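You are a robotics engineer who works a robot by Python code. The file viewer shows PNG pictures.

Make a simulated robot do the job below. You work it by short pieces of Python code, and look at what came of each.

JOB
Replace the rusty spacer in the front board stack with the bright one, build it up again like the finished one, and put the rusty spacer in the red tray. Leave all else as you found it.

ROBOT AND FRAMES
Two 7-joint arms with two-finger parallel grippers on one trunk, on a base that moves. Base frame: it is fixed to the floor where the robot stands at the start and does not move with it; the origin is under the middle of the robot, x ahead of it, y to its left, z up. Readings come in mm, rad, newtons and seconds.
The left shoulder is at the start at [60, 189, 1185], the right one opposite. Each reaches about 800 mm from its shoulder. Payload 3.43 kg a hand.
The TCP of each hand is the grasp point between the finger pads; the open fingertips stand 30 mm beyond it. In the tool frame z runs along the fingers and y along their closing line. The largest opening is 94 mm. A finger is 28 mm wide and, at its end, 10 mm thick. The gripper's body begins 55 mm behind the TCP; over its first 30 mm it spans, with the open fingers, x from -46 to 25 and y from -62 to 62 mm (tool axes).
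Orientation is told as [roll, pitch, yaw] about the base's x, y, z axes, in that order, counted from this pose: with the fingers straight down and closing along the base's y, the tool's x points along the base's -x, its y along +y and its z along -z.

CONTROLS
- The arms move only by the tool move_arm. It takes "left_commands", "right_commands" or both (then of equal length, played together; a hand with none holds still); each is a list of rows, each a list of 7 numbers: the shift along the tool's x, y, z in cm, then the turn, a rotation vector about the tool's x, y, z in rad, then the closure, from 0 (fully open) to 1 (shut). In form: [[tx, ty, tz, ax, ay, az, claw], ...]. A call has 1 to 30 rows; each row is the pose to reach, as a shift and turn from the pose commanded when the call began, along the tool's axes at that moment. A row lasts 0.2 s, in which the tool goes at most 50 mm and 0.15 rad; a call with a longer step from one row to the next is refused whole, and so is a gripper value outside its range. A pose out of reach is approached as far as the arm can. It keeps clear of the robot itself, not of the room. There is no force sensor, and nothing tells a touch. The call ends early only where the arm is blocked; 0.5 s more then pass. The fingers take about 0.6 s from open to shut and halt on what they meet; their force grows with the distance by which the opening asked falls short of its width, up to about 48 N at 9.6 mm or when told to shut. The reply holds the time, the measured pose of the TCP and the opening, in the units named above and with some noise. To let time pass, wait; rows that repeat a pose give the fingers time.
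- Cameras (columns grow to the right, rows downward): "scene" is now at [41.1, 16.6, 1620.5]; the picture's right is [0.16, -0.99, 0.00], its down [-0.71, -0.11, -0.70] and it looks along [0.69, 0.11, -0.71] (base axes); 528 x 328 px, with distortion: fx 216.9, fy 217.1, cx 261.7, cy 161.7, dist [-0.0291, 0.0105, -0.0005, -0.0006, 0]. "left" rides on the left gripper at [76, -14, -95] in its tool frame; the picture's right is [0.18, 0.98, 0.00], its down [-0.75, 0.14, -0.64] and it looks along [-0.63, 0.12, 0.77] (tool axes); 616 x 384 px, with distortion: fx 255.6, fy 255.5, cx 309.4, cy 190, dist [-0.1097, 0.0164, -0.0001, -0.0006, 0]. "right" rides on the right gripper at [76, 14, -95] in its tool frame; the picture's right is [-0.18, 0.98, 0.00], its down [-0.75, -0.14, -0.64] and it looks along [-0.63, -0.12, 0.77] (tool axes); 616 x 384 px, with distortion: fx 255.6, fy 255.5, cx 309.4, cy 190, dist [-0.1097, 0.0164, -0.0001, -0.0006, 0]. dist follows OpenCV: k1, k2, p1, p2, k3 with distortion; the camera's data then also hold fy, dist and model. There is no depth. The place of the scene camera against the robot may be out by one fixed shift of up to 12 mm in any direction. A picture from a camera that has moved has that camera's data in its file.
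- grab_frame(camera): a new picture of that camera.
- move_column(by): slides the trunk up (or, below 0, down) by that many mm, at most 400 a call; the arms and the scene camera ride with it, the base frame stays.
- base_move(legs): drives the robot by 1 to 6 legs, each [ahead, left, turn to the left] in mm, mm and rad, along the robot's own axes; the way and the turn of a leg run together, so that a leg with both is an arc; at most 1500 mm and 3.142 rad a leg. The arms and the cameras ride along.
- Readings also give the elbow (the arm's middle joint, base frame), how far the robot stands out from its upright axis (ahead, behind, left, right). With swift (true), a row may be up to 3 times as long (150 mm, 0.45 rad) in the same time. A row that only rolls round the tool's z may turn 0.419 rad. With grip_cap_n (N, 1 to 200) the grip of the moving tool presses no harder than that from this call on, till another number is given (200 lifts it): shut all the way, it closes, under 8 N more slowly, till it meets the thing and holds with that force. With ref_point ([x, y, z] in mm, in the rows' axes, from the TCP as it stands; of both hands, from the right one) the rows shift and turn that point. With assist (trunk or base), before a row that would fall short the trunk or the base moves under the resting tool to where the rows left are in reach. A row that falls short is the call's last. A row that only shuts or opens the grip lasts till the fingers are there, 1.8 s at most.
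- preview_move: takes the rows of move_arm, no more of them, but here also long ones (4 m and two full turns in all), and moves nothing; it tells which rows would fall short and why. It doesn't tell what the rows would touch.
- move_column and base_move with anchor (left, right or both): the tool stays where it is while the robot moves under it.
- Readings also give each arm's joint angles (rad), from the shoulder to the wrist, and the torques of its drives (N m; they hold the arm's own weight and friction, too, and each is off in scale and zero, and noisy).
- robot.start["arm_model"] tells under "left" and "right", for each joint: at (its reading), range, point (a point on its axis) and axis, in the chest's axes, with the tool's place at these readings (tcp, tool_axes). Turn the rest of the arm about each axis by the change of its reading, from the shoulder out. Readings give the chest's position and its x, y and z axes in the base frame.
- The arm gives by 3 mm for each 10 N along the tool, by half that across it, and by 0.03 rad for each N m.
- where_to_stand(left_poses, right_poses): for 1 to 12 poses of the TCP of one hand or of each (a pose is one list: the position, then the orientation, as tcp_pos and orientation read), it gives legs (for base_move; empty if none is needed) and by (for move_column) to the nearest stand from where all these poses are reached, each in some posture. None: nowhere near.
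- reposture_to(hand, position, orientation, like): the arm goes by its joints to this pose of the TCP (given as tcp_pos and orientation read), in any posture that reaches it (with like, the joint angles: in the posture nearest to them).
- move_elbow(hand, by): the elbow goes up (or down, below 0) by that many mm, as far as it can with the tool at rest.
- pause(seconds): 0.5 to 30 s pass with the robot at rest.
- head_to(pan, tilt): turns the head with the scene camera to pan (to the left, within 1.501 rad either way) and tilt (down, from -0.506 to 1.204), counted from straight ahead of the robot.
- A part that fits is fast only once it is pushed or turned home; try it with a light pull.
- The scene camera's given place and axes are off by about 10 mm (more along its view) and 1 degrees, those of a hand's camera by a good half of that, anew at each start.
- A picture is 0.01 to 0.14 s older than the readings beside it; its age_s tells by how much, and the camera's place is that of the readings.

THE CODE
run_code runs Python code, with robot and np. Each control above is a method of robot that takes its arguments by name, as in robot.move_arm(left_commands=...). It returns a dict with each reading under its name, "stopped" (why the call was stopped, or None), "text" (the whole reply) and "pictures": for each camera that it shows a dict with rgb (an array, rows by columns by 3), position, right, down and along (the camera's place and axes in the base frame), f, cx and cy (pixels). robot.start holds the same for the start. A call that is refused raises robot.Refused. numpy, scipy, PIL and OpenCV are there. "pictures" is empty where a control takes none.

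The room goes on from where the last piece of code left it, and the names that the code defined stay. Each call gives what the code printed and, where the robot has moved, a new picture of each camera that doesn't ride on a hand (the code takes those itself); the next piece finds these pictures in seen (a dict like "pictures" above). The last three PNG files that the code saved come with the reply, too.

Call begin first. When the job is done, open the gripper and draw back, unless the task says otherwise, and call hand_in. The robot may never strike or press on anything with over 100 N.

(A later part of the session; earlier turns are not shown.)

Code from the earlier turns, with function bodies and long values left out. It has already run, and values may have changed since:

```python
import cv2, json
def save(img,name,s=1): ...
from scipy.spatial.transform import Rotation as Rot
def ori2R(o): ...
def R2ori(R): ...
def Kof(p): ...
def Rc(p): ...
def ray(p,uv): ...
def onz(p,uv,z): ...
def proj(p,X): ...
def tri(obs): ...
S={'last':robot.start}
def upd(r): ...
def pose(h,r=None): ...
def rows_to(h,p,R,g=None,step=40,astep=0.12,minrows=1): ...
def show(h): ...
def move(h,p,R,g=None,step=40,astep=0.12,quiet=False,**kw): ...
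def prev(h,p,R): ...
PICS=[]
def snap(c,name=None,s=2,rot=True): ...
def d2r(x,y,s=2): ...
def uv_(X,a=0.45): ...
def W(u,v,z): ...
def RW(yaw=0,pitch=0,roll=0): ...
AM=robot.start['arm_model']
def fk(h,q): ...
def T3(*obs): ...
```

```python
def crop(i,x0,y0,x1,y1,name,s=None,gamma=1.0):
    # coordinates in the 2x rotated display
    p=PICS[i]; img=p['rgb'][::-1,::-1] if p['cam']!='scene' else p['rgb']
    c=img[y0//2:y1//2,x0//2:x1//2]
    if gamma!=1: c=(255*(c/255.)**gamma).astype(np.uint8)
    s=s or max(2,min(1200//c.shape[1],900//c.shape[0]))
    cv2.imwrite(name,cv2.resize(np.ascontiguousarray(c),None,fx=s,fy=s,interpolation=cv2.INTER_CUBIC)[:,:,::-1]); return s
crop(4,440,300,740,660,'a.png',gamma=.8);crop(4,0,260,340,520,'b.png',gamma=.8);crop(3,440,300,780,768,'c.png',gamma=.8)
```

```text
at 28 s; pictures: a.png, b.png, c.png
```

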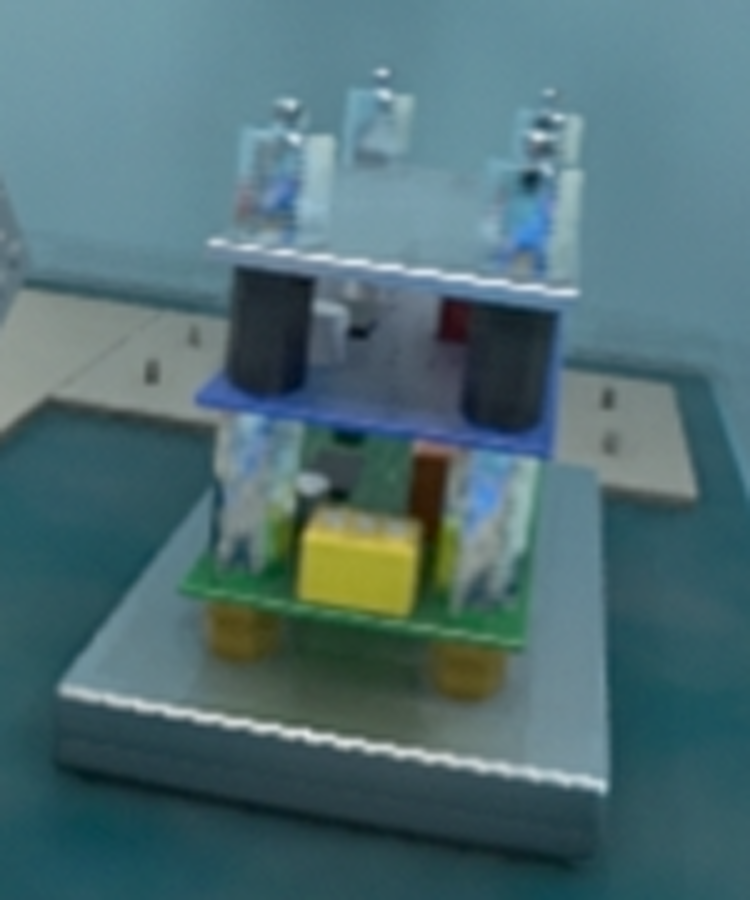

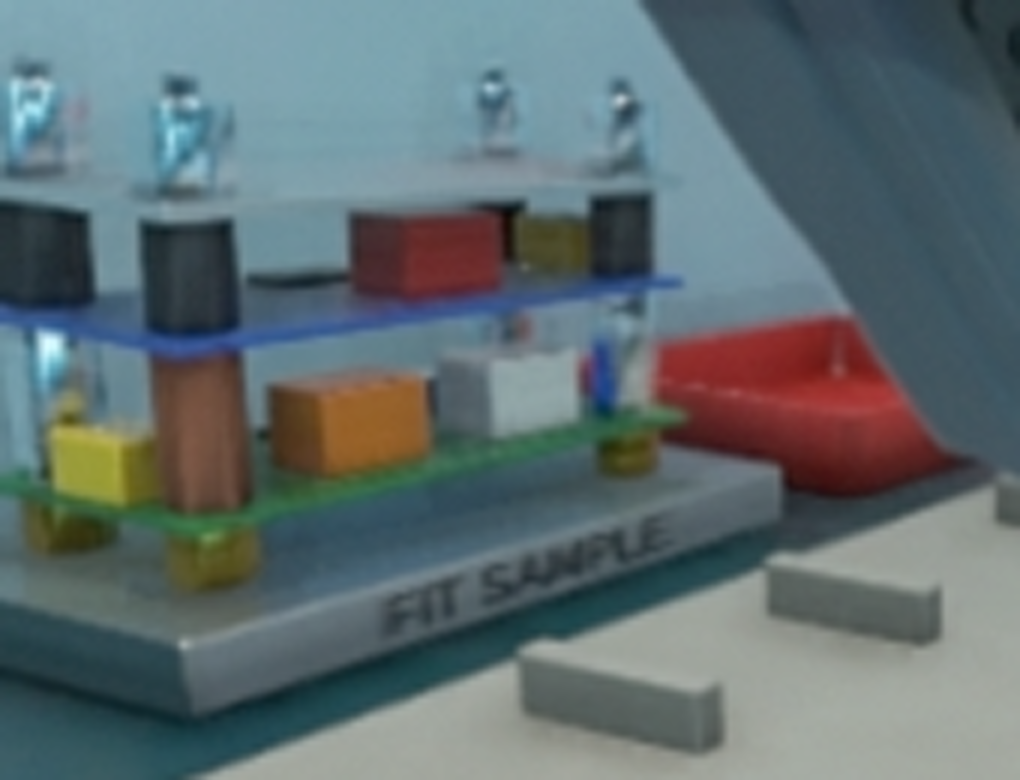

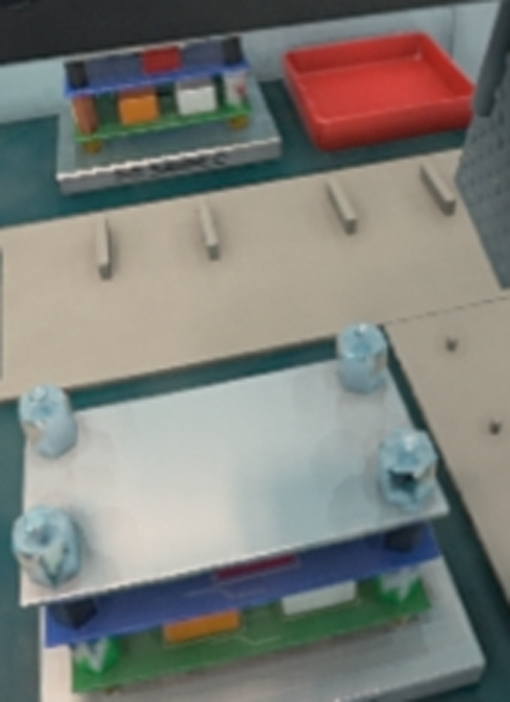

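```python
np.set_printoptions(precision=4,suppress=True,linewidth=160)
ims=[]
for k in range(4):
    p=robot.grab_frame(camera='left')['pictures']['left'];print(p['position'],p['right'],p['along'],p['age_s']);ims.append(p['rgb'].astype(float))
print(np.std(ims[0]-ims[1]),np.std(ims[2]-ims[3]))
for k in range(5):
    r=upd(robot.pause(seconds=0.5));p=robot.grab_frame(camera='left')['pictures']['left'];print(r['left_tcp_pos'],r['left_orientation'],r['right_tcp_pos'],r['right_orientation'],p['position'],p['along'])
    X,R=pose('left');print('   ',R.T@(p['position']-X),R.T@p['along'])
```

```text
[433.3 197.7 928.5] [ 0.8272  0.5494 -0.1178] [ 0.5259 -0.8308 -0.1823] 0.098
[433.3 197.7 928.5] [ 0.8272  0.5494 -0.1178] [ 0.5259 -0.8308 -0.1823] 0.098
[433.3 197.7 928.5] [ 0.8272  0.5494 -0.1178] [ 0.5259 -0.8308 -0.1823] 0.098
[433.3 197.7 928.5] [ 0.8272  0.5494 -0.1178] [ 0.5259 -0.8308 -0.1823] 0.098
2.4426356561745592 5.080366226686761
[496.2, 94.7, 904.3] [0.002, -0.697, -1.129] [651.3, -65.0, 1048.3] [-0.001, 0.003, 0.451] [433.2 197.6 929. ] [ 0.5267 -0.8302 -0.1828]
    [ 76.1239 -12.7628 -95.9675] [-0.6308  0.1196  0.7667]
[496.2, 94.7, 904.3] [0.002, -0.697, -1.129] [651.3, -65.0, 1048.3] [-0.001, 0.003, 0.451] [433.2 197.6 929. ] [ 0.5267 -0.8302 -0.1828]
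    [ 76.1239 -12.7628 -95.9675] [-0.6308  0.1196  0.7667]
[496.2, 94.7, 904.3] [0.002, -0.697, -1.129] [651.4, -65.0, 1048.3] [-0.001, 0.003, 0.451] [433.2 197.6 929. ] [ 0.5267 -0.8302 -0.1828]
    [ 76.1239 -12.7628 -95.9675] [-0.6308  0.1196  0.7667]
[496.2, 94.7, 904.3] [0.002, -0.697, -1.129] [651.4, -64.9, 1048.3] [-0.001, 0.003, 0.451] [433.2 197.6 929. ] [ 0.5267 -0.8302 -0.1829]
    [ 76.1239 -12.7628 -95.9675] [-0.6307  0.1196  0.7668]
[496.2, 94.7, 904.3] [0.002, -0.697, -1.129] [651.4, -65.0, 1048.3] [-0.001, 0.003, 0.451] [433.2 197.6 929. ] [ 0.5267 -0.8302 -0.1828]
    [ 76.1239 -12.7628 -95.9675] [-0.6308  0.1196  0.7667]
at 30 s; pictures: scene
```

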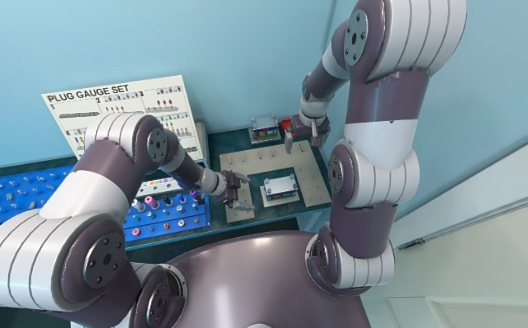

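```python
np.set_printoptions(precision=2,suppress=True,linewidth=160)
move('left',W(490,-90,1000),RW(-np.pi/2,-0.6))
move('left',W(470,80,1020),RW(-np.pi/2,-0.4))
def snap(c,name=None,s=2,rot=True,n=3,wait=True,quiet=False):
    if wait: upd(robot.pause(seconds=0.5))
    ps=[robot.grab_frame(camera=c)['pictures'][c] for k in range(n)]
    p=ps[-1]; p['f32']=np.mean([q['rgb'].astype(np.float32) for q in ps],0); p['rgb']=np.clip(p['f32']+.5,0,255).astype(np.uint8)
    p['cam']=c; p['state']={k:v for k,v in S['last'].items() if k not in('pictures','text','arm_model')}
    PICS.append(p); p['id']=len(PICS)-1
    img=p['rgb'][::-1,::-1].copy() if (rot and c!='scene') else p['rgb']
    if name: save(img,name,s)
    if not quiet: print('pic',p['id'],c,uv_(p['position']))
    return p
def sheet(ids,name,cols=2,s=1):
    ims=[PICS[i]['rgb'][::-1,::-1] for i in ids]
    while len(ims)%cols: ims.append(np.zeros_like(ims[0]))
    save(np.vstack([np.hstack(ims[k:k+cols]) for k in range(0,len(ims),cols)]),name,s)
ids=[]
for (u,v,z,yaw,pit) in [(510,-260,960,0,0),(500,-280,960,-0.8,0),(500,-270,960,-1.57,0),(520,-250,960,0.8,0),(500,-250,960,1.57,0),(520,-290,960,2.3,0)]:
    move('right',W(u,v,z),RW(yaw,pit));ids.append(snap('right')['id'])
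    print(S['last']['right_joint angles'],S['last']['stands out'])
sheet(ids,'a.png')
```

```text
left [481.2, 132.3, 1001.5] [0.003, -0.606, -1.118] w 94.0 t 31.1 stopped None
left [389.8, 279.3, 1022.9] [-0.01, -0.399, -1.116] w 94.0 t 32.7 stopped None
right [571.8, -13.3, 961.4] [-0.002, 0.0, 0.451] w 93.8 t 34.0 stopped None
pic 5 right [ 432.13 -245.5  1055.2 ]
[-0.143, 0.639, -0.052, 2.372, -0.003, 0.183, 0.161] [400.0, 262.0, 338.0, 263.0]
right [571.7, -30.9, 962.9] [0.003, -0.002, -0.357] w 93.8 t 36.5 stopped None
pic 6 right [ 457.78 -213.8  1056.8 ]
[-0.086, 0.602, -0.017, 2.393, -0.002, 0.161, 0.908] [402.0, 262.0, 338.0, 259.0]
right [569.0, -24.6, 959.6] [0.004, 0.001, -1.126] w 93.8 t 38.7 stopped None
pic 7 right [ 515.68 -192.8  1054.5 ]
[-0.115, 0.599, 0.009, 2.374, 0.0, 0.157, 1.703] [408.0, 262.0, 338.0, 261.0]
right [577.4, -0.5, 962.0] [0.004, 0.003, 1.258] w 93.8 t 43.5 stopped None
pic 8 right [ 457.29 -295.97 1056.2 ]
[-0.164, 0.597, 0.054, 2.262, 0.007, 0.23, -0.634] [419.0, 262.0, 338.0, 264.0]
right [556.4, -7.2, 959.1] [-0.002, 0.003, 2.018] w 93.8 t 45.8 stopped None
pic 9 right [ 483.82 -325.89 1054.6 ]
[-0.188, 0.553, 0.098, 2.32, -0.024, 0.169, -1.34] [406.0, 262.0, 338.0, 265.0]
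right [594.3, -34.5, 959.7] [-0.003, 0.001, 2.755] w 93.8 t 48.2 stopped None
pic 10 right [ 560.61 -355.21 1054.9 ]
[-0.038, 0.569, 0.098, 2.255, 0.014, 0.216, -2.265] [426.0, 262.0, 337.0, 271.0]
at 49 s; pictures: scene, a.png
```

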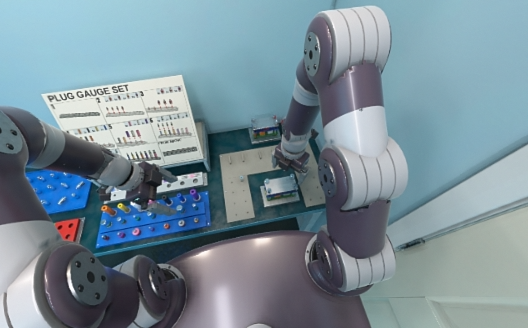

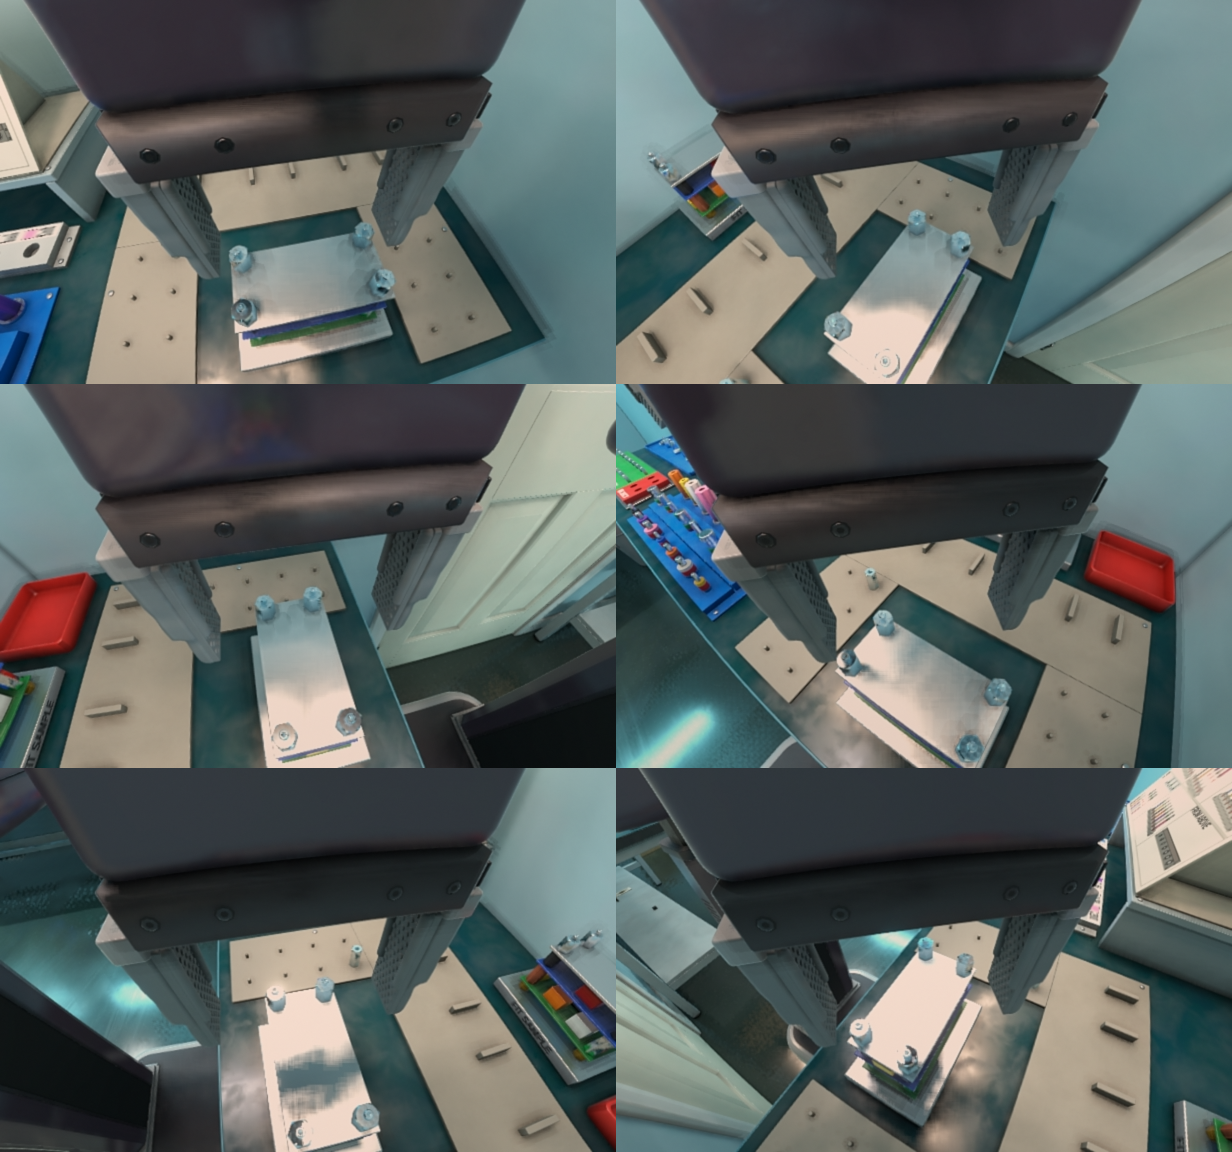

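```python
move('right',W(590,-320,960),RW(2.8,-0.4))
print(S['last']['right_joint angles'])
move('right',W(595,-315,880),RW(2.8,-0.45))
print(S['last']['right_joint angles'])
p=snap('right','a.png')
```

```text
right [669.6, -32.3, 959.7] [0.001, -0.395, -3.043] w 93.8 t 50.9 stopped None
[0.106, 0.923, -0.051, 1.693, 0.122, 0.962, -2.969]
right [672.0, -23.9, 880.2] [0.005, -0.446, -3.036] w 93.8 t 52.4 stopped None
[0.093, 1.141, -0.014, 1.52, 0.136, 0.929, -2.983]
pic 11 right [ 694.07 -364.92  933.5 ]
at 53 s; pictures: scene, a.png
```

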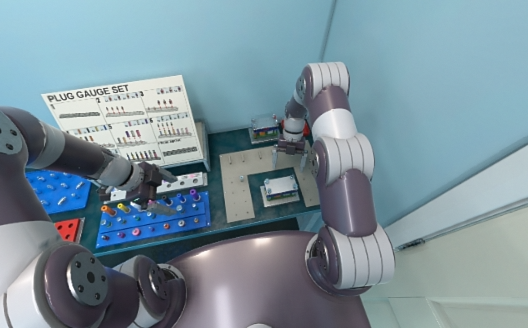

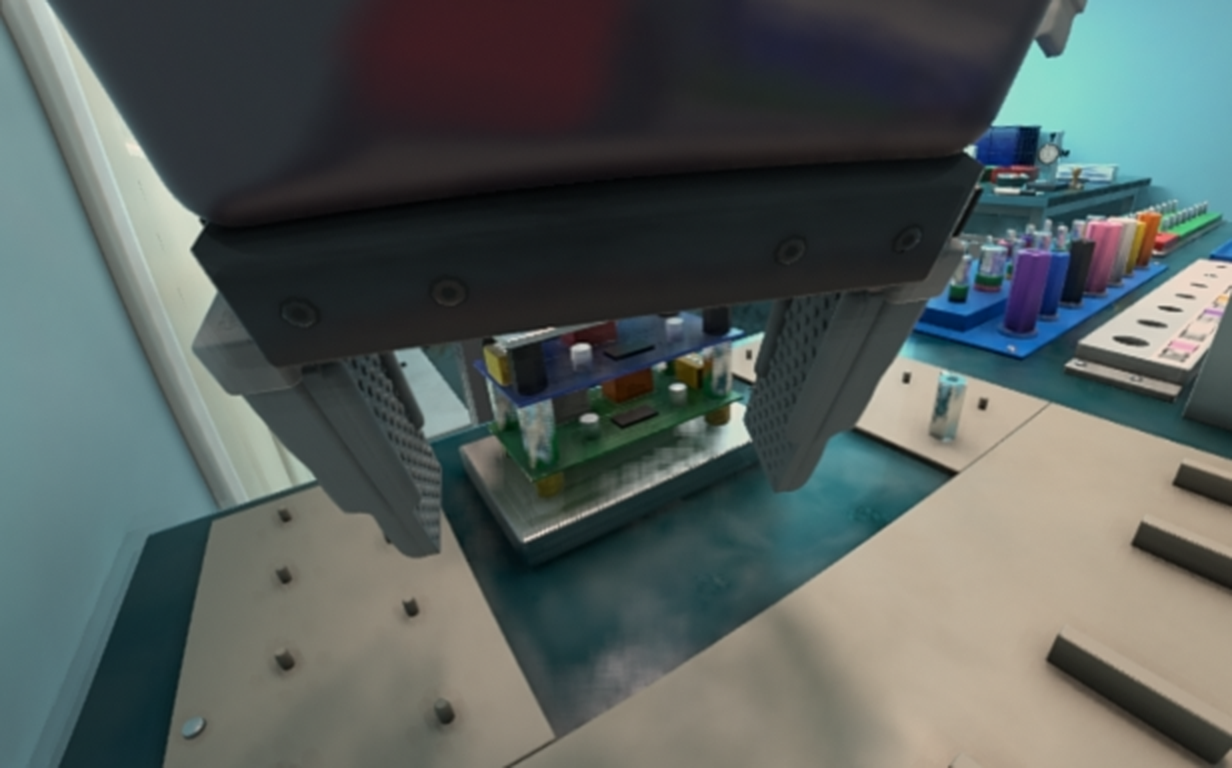

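```python
crop(11,440,280,780,580,'a.png',gamma=.7)
crop(9,960,300,1232,640,'b.png',gamma=.7)
crop(10,440,320,760,740,'c.png',gamma=.8)
```

```text
at 53 s; pictures: a.png, b.png, c.png
```

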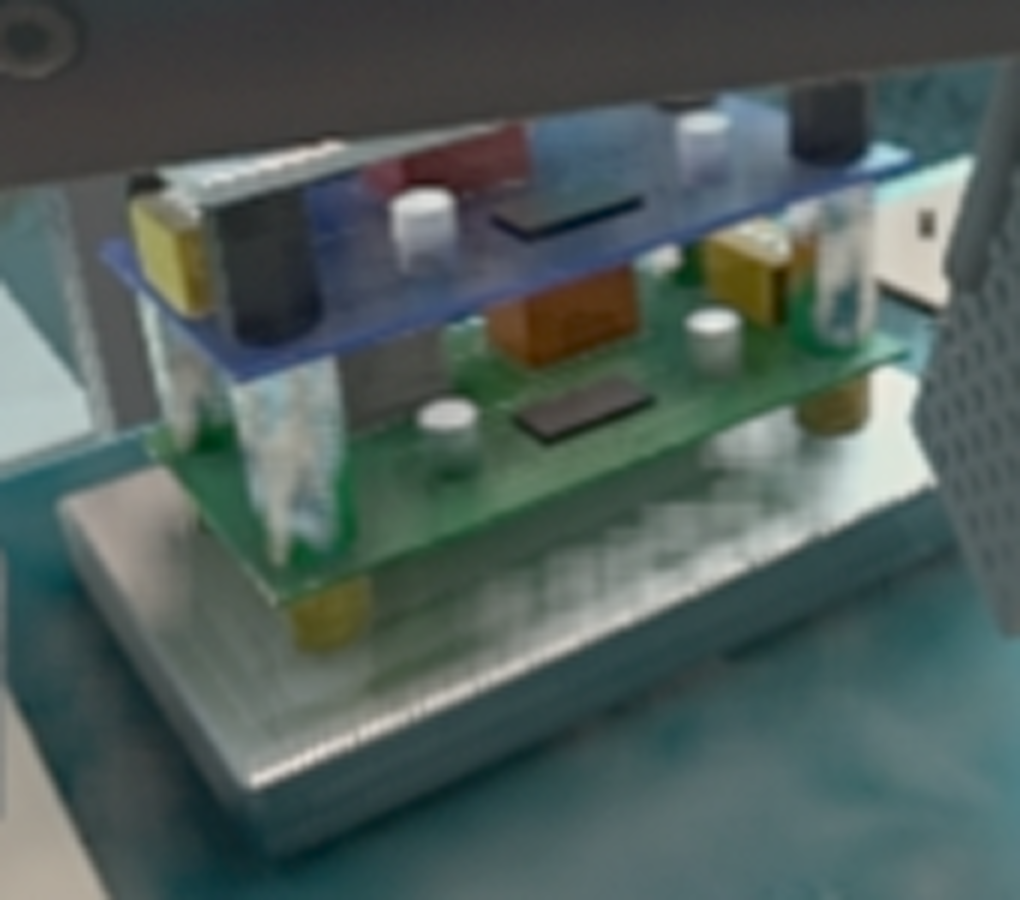

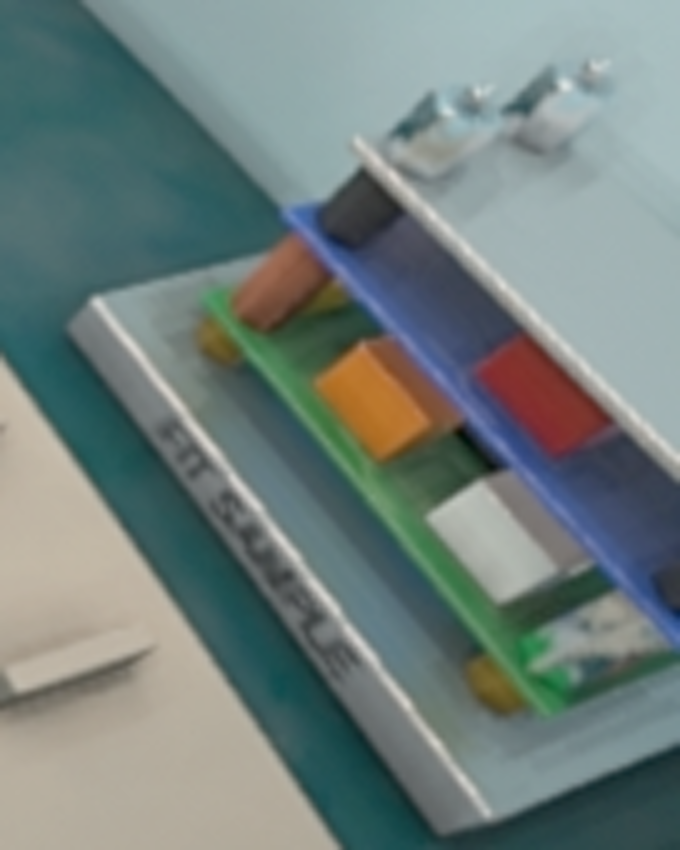

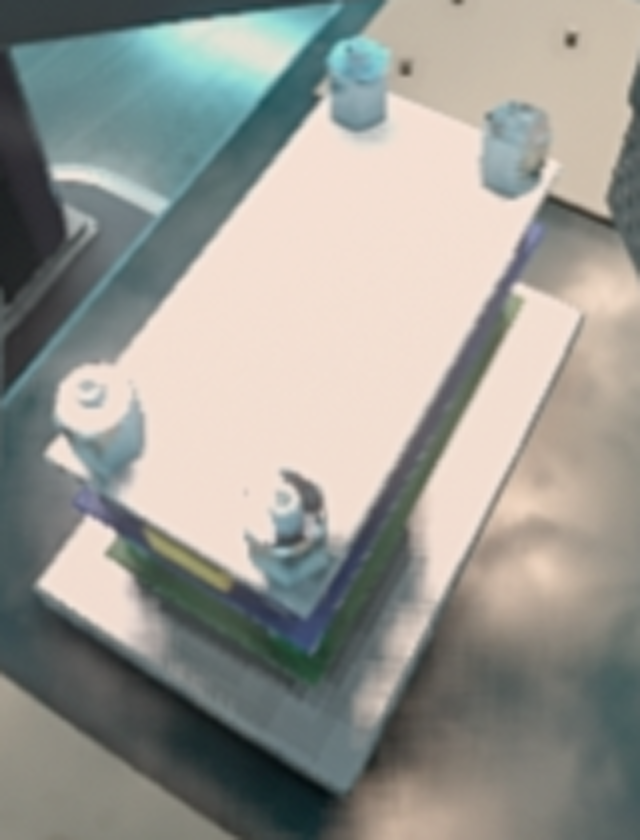

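```python
move('right',W(590,-320,980),RW(2.6,-0.3))
move('right',W(540,-330,1000),RW(0.8,0))
ims=[]
for pan,tilt in [(0.6,0.7),(1.45,0.5),(-1.4,0.6),(0,0.6)]:
    r=upd(robot.head_to(pan=pan,tilt=tilt)); ims.append(robot.grab_frame(camera='scene')['pictures']['scene']['rgb'])
save(np.vstack([np.hstack(ims[:2]),np.hstack(ims[2:])]),'a.png',1.5)
r=upd(robot.head_to(pan=-0.2,tilt=1.0))
```

```text
right [672.1, -31.5, 980.9] [-0.003, -0.298, 3.043] w 93.8 t 54.0 stopped None
right [627.8, -62.8, 999.1] [0.004, 0.001, 1.255] w 93.8 t 57.6 stopped None
at 67 s; pictures: scene, a.png
```

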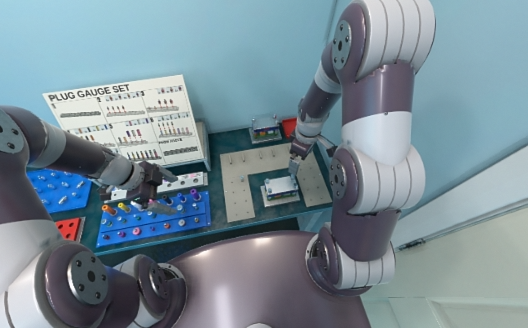

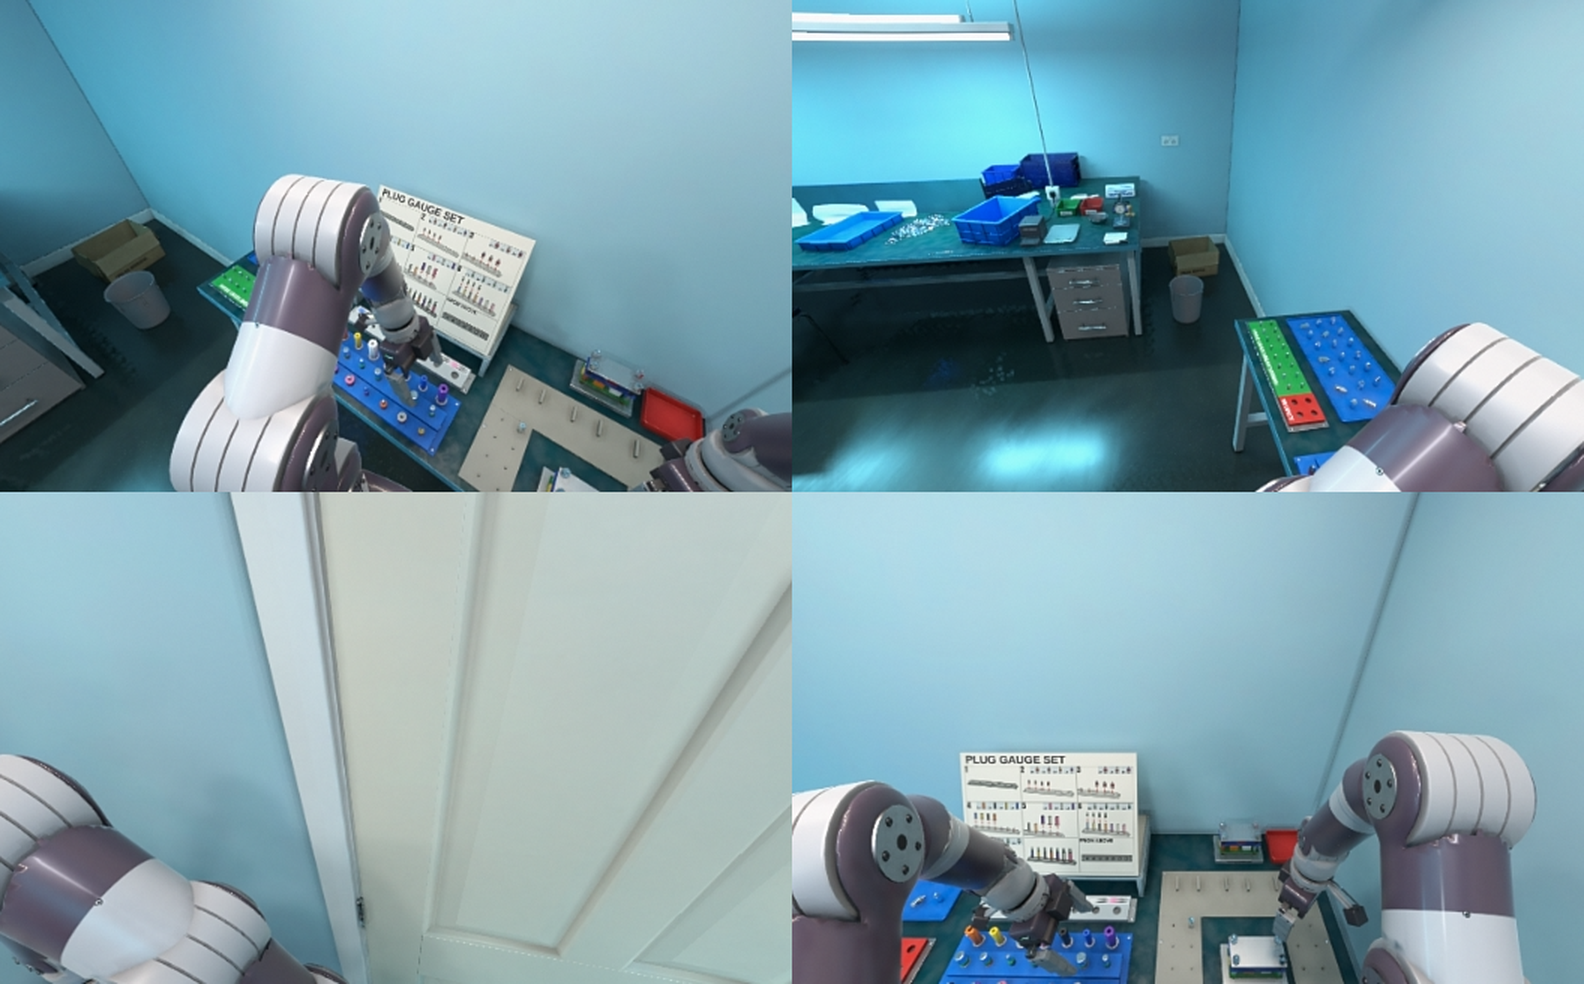

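```python
move('right',W(600,-370,1030),RW(0.3,0))
move('left',W(440,-150,960),RW(-0.9,-0.5))
print(S['last']['left_joint angles'])
prev('left',W(425,-200,865),RW(-0.8,-0.6))
```

```text
right [701.8, -74.6, 1030.5] [0.002, 0.003, 0.753] w 93.8 t 68.3 stopped None
left [463.3, 54.9, 960.3] [0.005, -0.505, -0.45] w 94.0 t 70.1 stopped None
[-0.731, -0.335, 1.379, 1.772, 2.686, 0.192, -2.857]
left hand would fall short: row 1, 2, 3 (row 1: joint 2, 5, 7 at its end (1 is at the shoulder); short by 12.0 mm and 0.017 rad; the last pose is in reach with the trunk moved by 100.0 mm; with assist the robot looks for a place from which the rows are in reach)
at 70 s; pictures: scene
```

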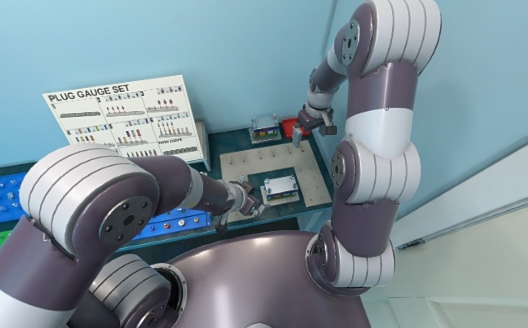

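```python
r=upd(robot.move_column(by=100));print(r['stopped'],r['chest position'])
move('left',W(440,-150,960),RW(-0.9,-0.5))
print(S['last']['left_joint angles'])
prev('left',W(425,-200,865),RW(-0.8,-0.6))
```

```text
None [191.5, -40.4, 1284.8]
left [461.0, 54.1, 980.5] [-0.007, -0.497, -0.449] w 94.0 t 72.8 stopped None
[-0.728, -0.176, 1.641, 1.477, 2.824, 0.302, -3.0]
left hand would fall short: row 1, 2, 3, 4 (row 1: joint 3, 5, 7 at its end (1 is at the shoulder); short by 19.0 mm and 0.035 rad; another posture of the arm reaches the last pose; with assist the robot looks for a place from which the rows are in reach)
at 73 s; pictures: scene
```

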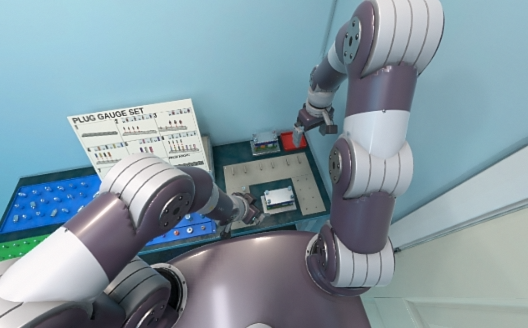

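```python
from scipy.optimize import least_squares
def ik(h,p,R,q0,w=1.0):
    r=S['last'];C=np.array(r['chest axes']).T;c=np.array(r['chest position'])
    pl=C.T@(p-c);Rl=C.T@R;rg=np.array(AM[h]['range']);mid=rg.mean(1);hw=(rg[:,1]-rg[:,0])/2
    def f(q):
        X,Rm,_=fk(h,q);return np.r_[X-pl,300*Rot.from_matrix(Rm.T@Rl).as_rotvec(),w*((q-mid)/hw)**3]
    s=least_squares(f,np.clip(q0,rg[:,0]+.03,rg[:,1]-.03),bounds=(rg[:,0]+.02,rg[:,1]-.02))
    return s.x,np.linalg.norm(s.fun[:6])
qn=[-0.5,0.6,0.4,2,0,0,0]
for P,R in [(W(425,-200,865),RW(-0.8,-0.6)),(W(470,-60,1080),RW(-0.8,-0.2)),(W(490,-130,905),RW(-1.57,-0.7))]:
    print(ik('left',P,R,qn))
move('left',W(470,-60,1080),RW(-0.9,-0.5))
q,e=ik('left',W(470,-60,1080),RW(-0.8,-0.2),qn)
r=upd(robot.reposture_to(hand='left',position=W(470,-60,1080).tolist(),orientation=R2ori(RW(-0.8,-0.2)).tolist(),like=q.tolist()))
show('left');print(r['left_joint angles'])
prev('left',W(425,-200,865),RW(-0.8,-0.6))
```

```text
(array([-0.96,  0.95,  0.86,  1.63,  0.1 , -0.9 ,  0.06]), np.float64(0.00010134632762670805))
(array([-0.42,  0.25,  0.41,  2.28, -1.7 , -0.08,  1.32]), np.float64(0.0073094149053579745))
(array([-0.25,  0.96,  0.64,  1.67, -1.2 , -0.74, -0.18]), np.float64(0.00011217893695584204))
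left [449.9, 149.1, 1080.3] [0.004, -0.502, -0.446] w 94.0 t 74.1 stopped None
left [448.7, 150.4, 1080.9] [0.001, -0.201, -0.35] w 94.0 t 78.3 stopped None
[-0.429, 0.267, 0.365, 2.311, -1.721, -0.075, 1.346]
every row is in reach
at 78 s; pictures: scene
```

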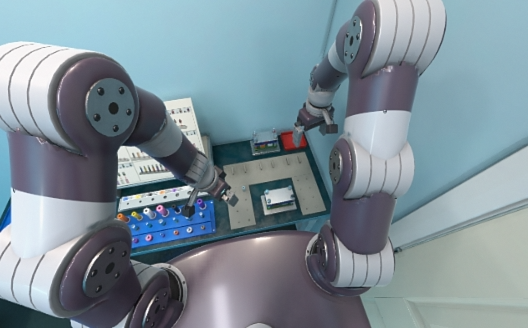

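```python
move('left',W(420,-185,960),RW(-0.8,-0.6))
move('left',W(425,-200,865),RW(-0.8,-0.6))
print(S['last']['left_joint angles'])
p=snap('left','a.png')
```

```text
left [459.0, 34.4, 975.9] [-0.003, -0.548, -0.347] w 94.0 t 80.1 stopped None
left [458.3, 33.7, 971.5] [0.004, -0.551, -0.351] w 94.0 t 80.7 stopped None
[-0.876, -0.108, 1.641, 1.468, 0.087, -0.412, -0.028]
pic 12 left [ 337.57  -97.32 1013.2 ]
at 81 s; pictures: scene, a.png
```

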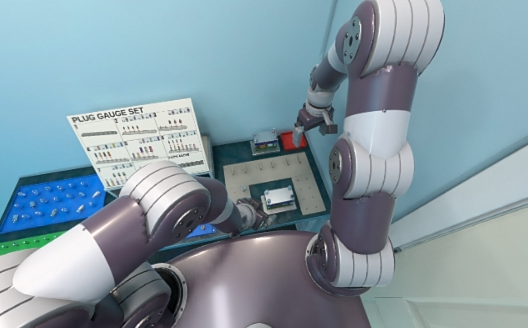

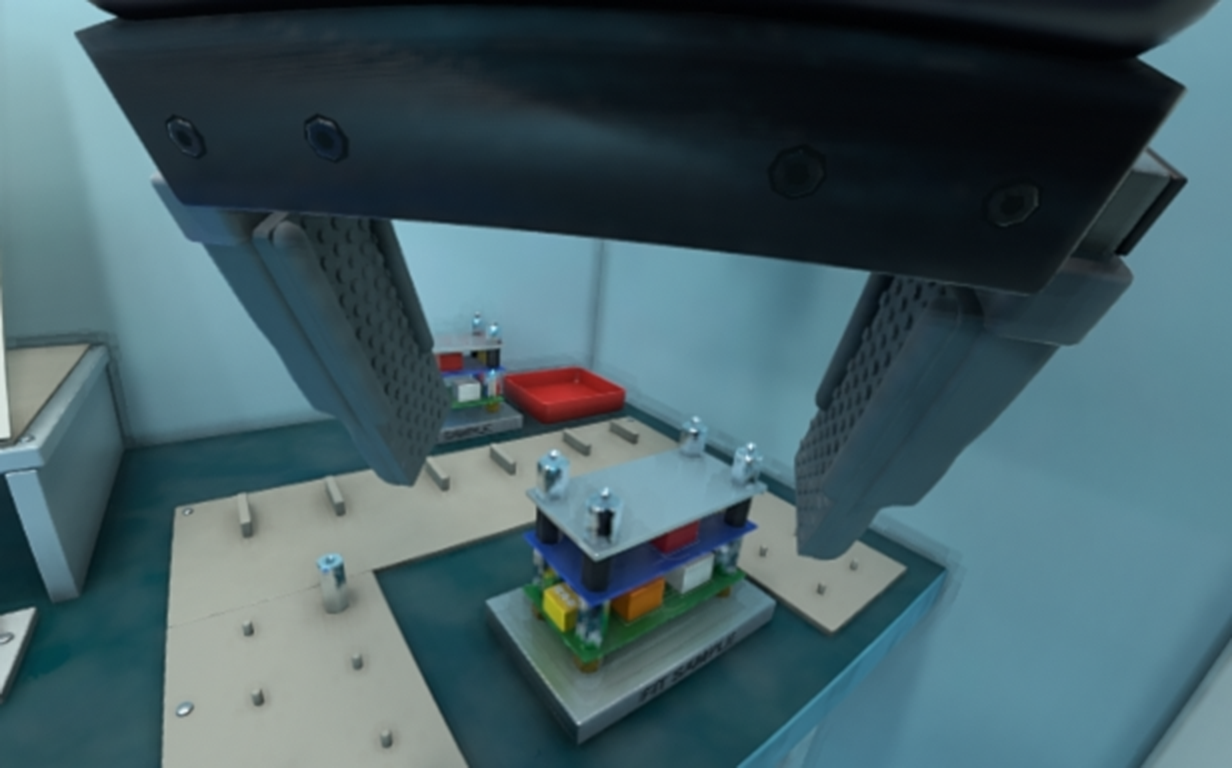

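```python
print(S['last']['text'])
crop(12,470,400,790,750,'a.png',gamma=.8)
r=upd(robot.move_elbow(hand='left',by=-100));print(r['left_joint angles'],r['stopped'])
prev('left',W(425,-200,865),RW(-0.8,-0.6))
```

```text
t: 81.2
left_tcp_pos: [458.2, 33.8, 971.5]
left_orientation: [0.002, -0.551, -0.351]
left_gripper_width: 94.0
left_joint angles: [-0.876, -0.108, 1.641, 1.468, 0.086, -0.412, -0.028]
left_joint torques: [-0.46, -6.73, -8.54, -2.07, -0.03, -0.45, 0.0]
left_elbow: [291.9, 95.6, 1410.0]
right_tcp_pos: [701.2, -75.0, 1131.3]
right_orientation: [0.0, 0.001, 0.754]
right_gripper_width: 93.8
right_joint angles: [0.185, 0.661, -0.206, 2.047, 0.0, 0.641, -0.475]
right_joint torques: [-0.62, -12.42, -7.58, -4.29, -0.09, -0.06, -0.02]
right_elbow: [519.7, -125.2, 1534.3]
trunk travel left (down, up): [-852.0, 138.0]
robot x, y, heading: [189.6, -43.3, 0.465]
stands out: [491.0, 262.0, 280.0, 325.0]
chest position: [192.3, -40.8, 1280.2]
chest axes: [[0.8938, 0.4484, -0.0011], [-0.4484, 0.8938, 0.0008], [0.0014, -0.0002, 1.0]]
head pan, tilt: [-0.199, 1.002]
[-0.876, -0.108, 1.641, 1.468, 0.086, -0.412, -0.028] None
left hand would fall short: row 1, 2, 3 (row 1: the arm would meet the robot's body; short by 5.0 mm and 0.0 rad; another posture of the arm reaches the last pose; with assist the robot looks for a place from which the rows are in reach)
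at 82 s; pictures: scene, a.png
```

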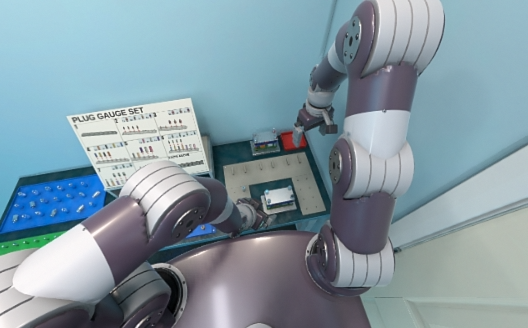

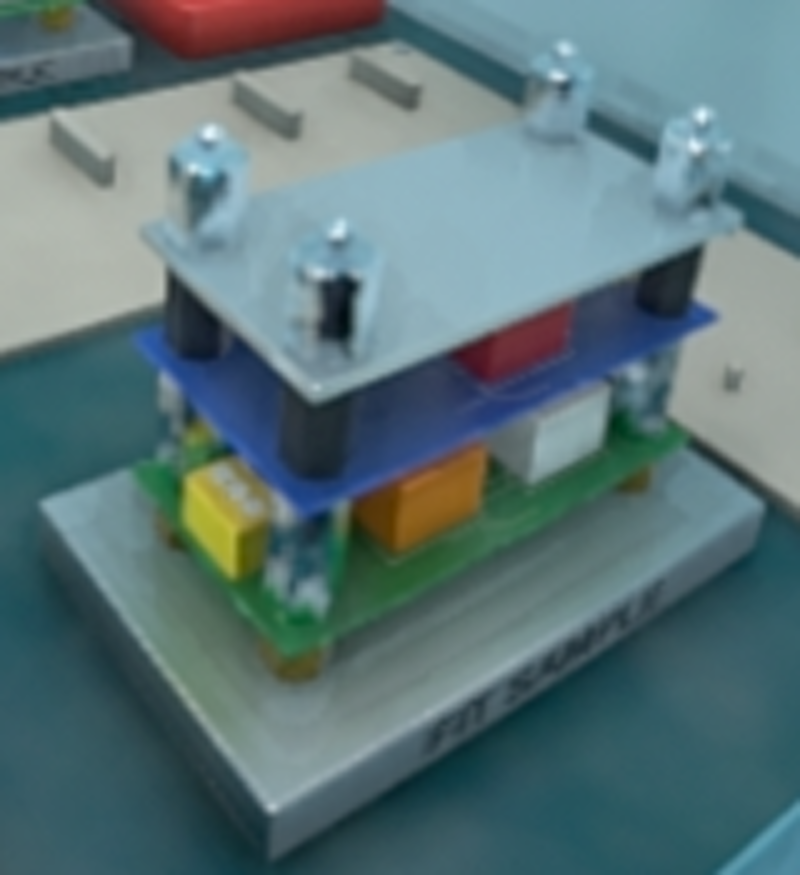

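```python
move('left',W(470,-120,1020),RW(-0.9,-0.4))
move('left',W(470,40,1060),RW(-1.2,-0.3))
print(S['last']['left_joint angles'])
print('rear nut FL',T3((4,60,290),(9,1180,325)))
print('rear rusty',T3((4,66,402),(9,1072,412),(3,496,376)))
print('rear base FL',T3((4,62,474),(9,995,430),(3,479,419)))
print('rear base FR',T3((4,260,415),(9,1145,624),(3,627,394)))
move('right',W(640,-280,1020),RW(0,-0.4))
prev('right',W(720,-270,880),RW(0,-0.65))
```

```text
left [477.0, 95.8, 1019.0] [-0.006, -0.403, -0.446] w 94.0 t 82.8 stopped None
left [407.2, 239.8, 1058.4] [0.002, -0.296, -0.753] w 94.0 t 84.4 stopped None
[0.091, 0.276, 0.506, 2.269, -1.604, -0.288, 0.307]
rear nut FL (array([ 804.79, -213.11,  900.07]), [array([-0.4, -0.6]), array([-0.4,  0.6])])
rear rusty (array([ 791.71, -209.85,  832.24]), [array([-6.6, -7.4]), array([-1.7,  4.3]), array([0.6, 2.6])])
rear base FL (array([ 769.6 , -191.47,  800.29]), [array([-8.1, -8. ]), array([-2.5,  6.7]), array([-0.9,  1.7])])
rear base FR (array([ 767.39, -326.33,  805.29]), [array([-3.9, -3.8]), array([-3.6,  3.3]), array([0.6, 1.5])])
right [698.3, 28.4, 1021.4] [0.002, -0.401, 0.441] w 93.8 t 86.2 stopped None
every row is in reach
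at 86 s; pictures: scene
```

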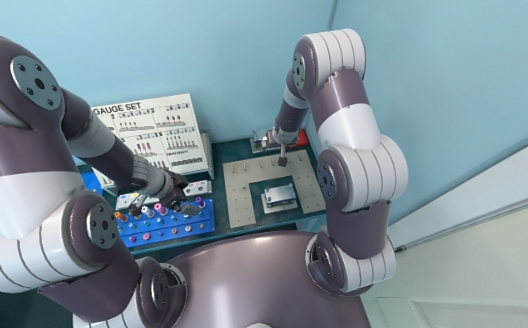

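```python
move('right',W(720,-260,940),RW(0,-0.6))
p=snap('right','a.png')
move('right',W(740,-260,885),RW(0,-0.65))
p=snap('right','b.png')
print(S['last']['right_joint angles'])
```

```text
right [759.1, 78.4, 937.7] [-0.005, -0.599, 0.45] w 93.8 t 87.4 stopped None
pic 13 right [ 602.75 -244.74  973.7 ]
right [780.2, 86.8, 886.8] [0.0, -0.647, 0.456] w 93.8 t 88.9 stopped None
pic 14 right [ 620.26 -245.98  915.5 ]
[-0.098, 1.093, 0.44, 1.361, 0.168, -0.405, -0.068]
at 89 s; pictures: scene, a.png, b.png
```

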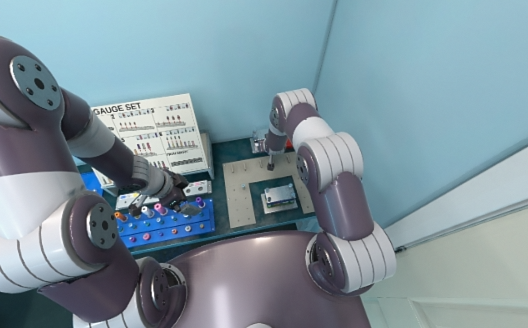

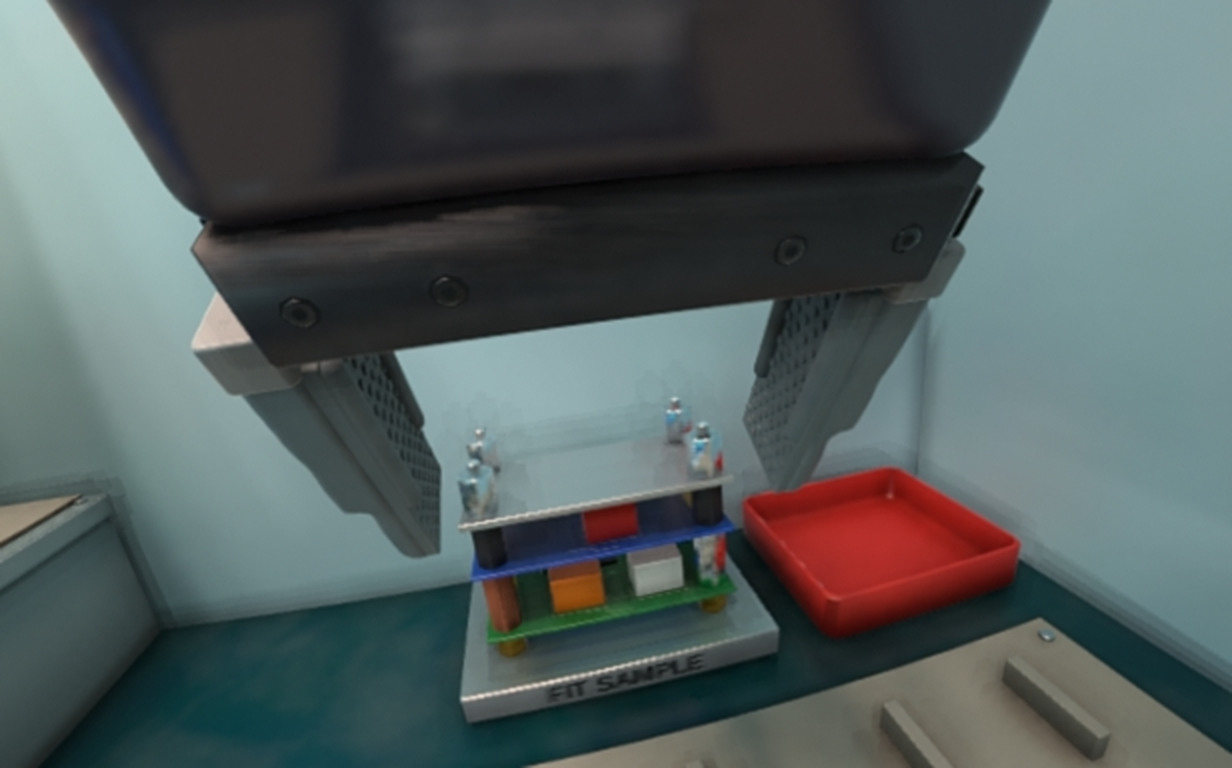

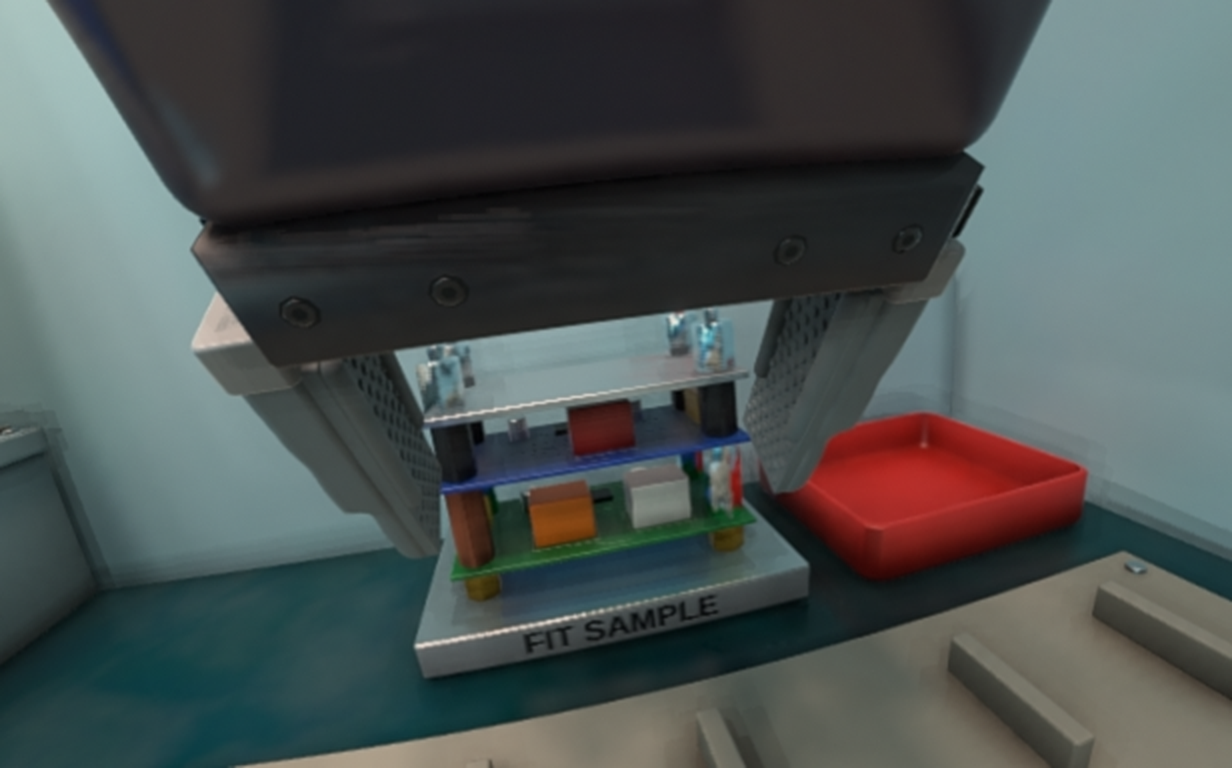

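```python
move('right',W(720,-260,970),RW(0,-0.5))
ids=[]
move('right',W(800,-260,965),RW(0,-0.25));ids.append(snap('right')['id'])
print(S['last']['right_joint angles'])
move('right',W(680,-260,965),RW(0,0));ids.append(snap('right')['id'])
move('right',W(560,-380,900),RW(0,0),quiet=True) if False else None
move('right',W(520,-385,965),RW(0,0))
move('right',W(520,-385,880),RW(0,0));ids.append(snap('right')['id'])
move('right',W(520,-385,965),RW(0,0))
move('right',W(540,-115,965),RW(0,0))
move('right',W(540,-115,890),RW(0,0));ids.append(snap('right')['id'])
move('right',W(540,-115,965),RW(0,0))
sheet(ids,'a.png')
```

```text
right [761.6, 77.2, 970.1] [0.002, -0.503, 0.449] w 93.8 t 90.4 stopped None
right [795.0, 92.3, 969.2] [-0.001, -0.386, 0.448] w 93.8 t 94.1 stopped None
pic 15 right [ 650.29 -247.71 1027.  ]
[-0.082, 1.381, -0.482, 1.735, 2.826, -0.126, -2.735]
right [788.6, 90.1, 967.4] [-0.005, -0.358, 0.448] w 93.8 t 95.8 stopped None
pic 16 right [ 646.28 -245.67 1028.7 ]
right [758.5, 50.2, 965.6] [-0.008, -0.294, 0.45] w 93.8 t 97.2 stopped None
right [634.1, -120.9, 885.9] [0.041, -0.008, 0.424] w 93.7 t 99.3 stopped None
pic 17 right [ 441.11 -372.    977.8 ]
right [636.7, -117.7, 961.5] [-0.046, 0.016, 0.477] w 93.9 t 100.8 stopped None
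right [586.9, 9.1, 965.5] [-0.025, 0.004, 0.471] w 93.9 t 102.0 stopped None
right [567.2, 54.2, 935.2] [-0.018, -0.003, 0.459] w 93.9 t 103.0 stopped None
pic 18 right [ 457.78 -181.6  1029.8 ]
right [563.9, 61.3, 937.9] [-0.019, -0.005, 0.458] w 93.9 t 104.1 stopped None
at 104 s; pictures: scene, a.png
```

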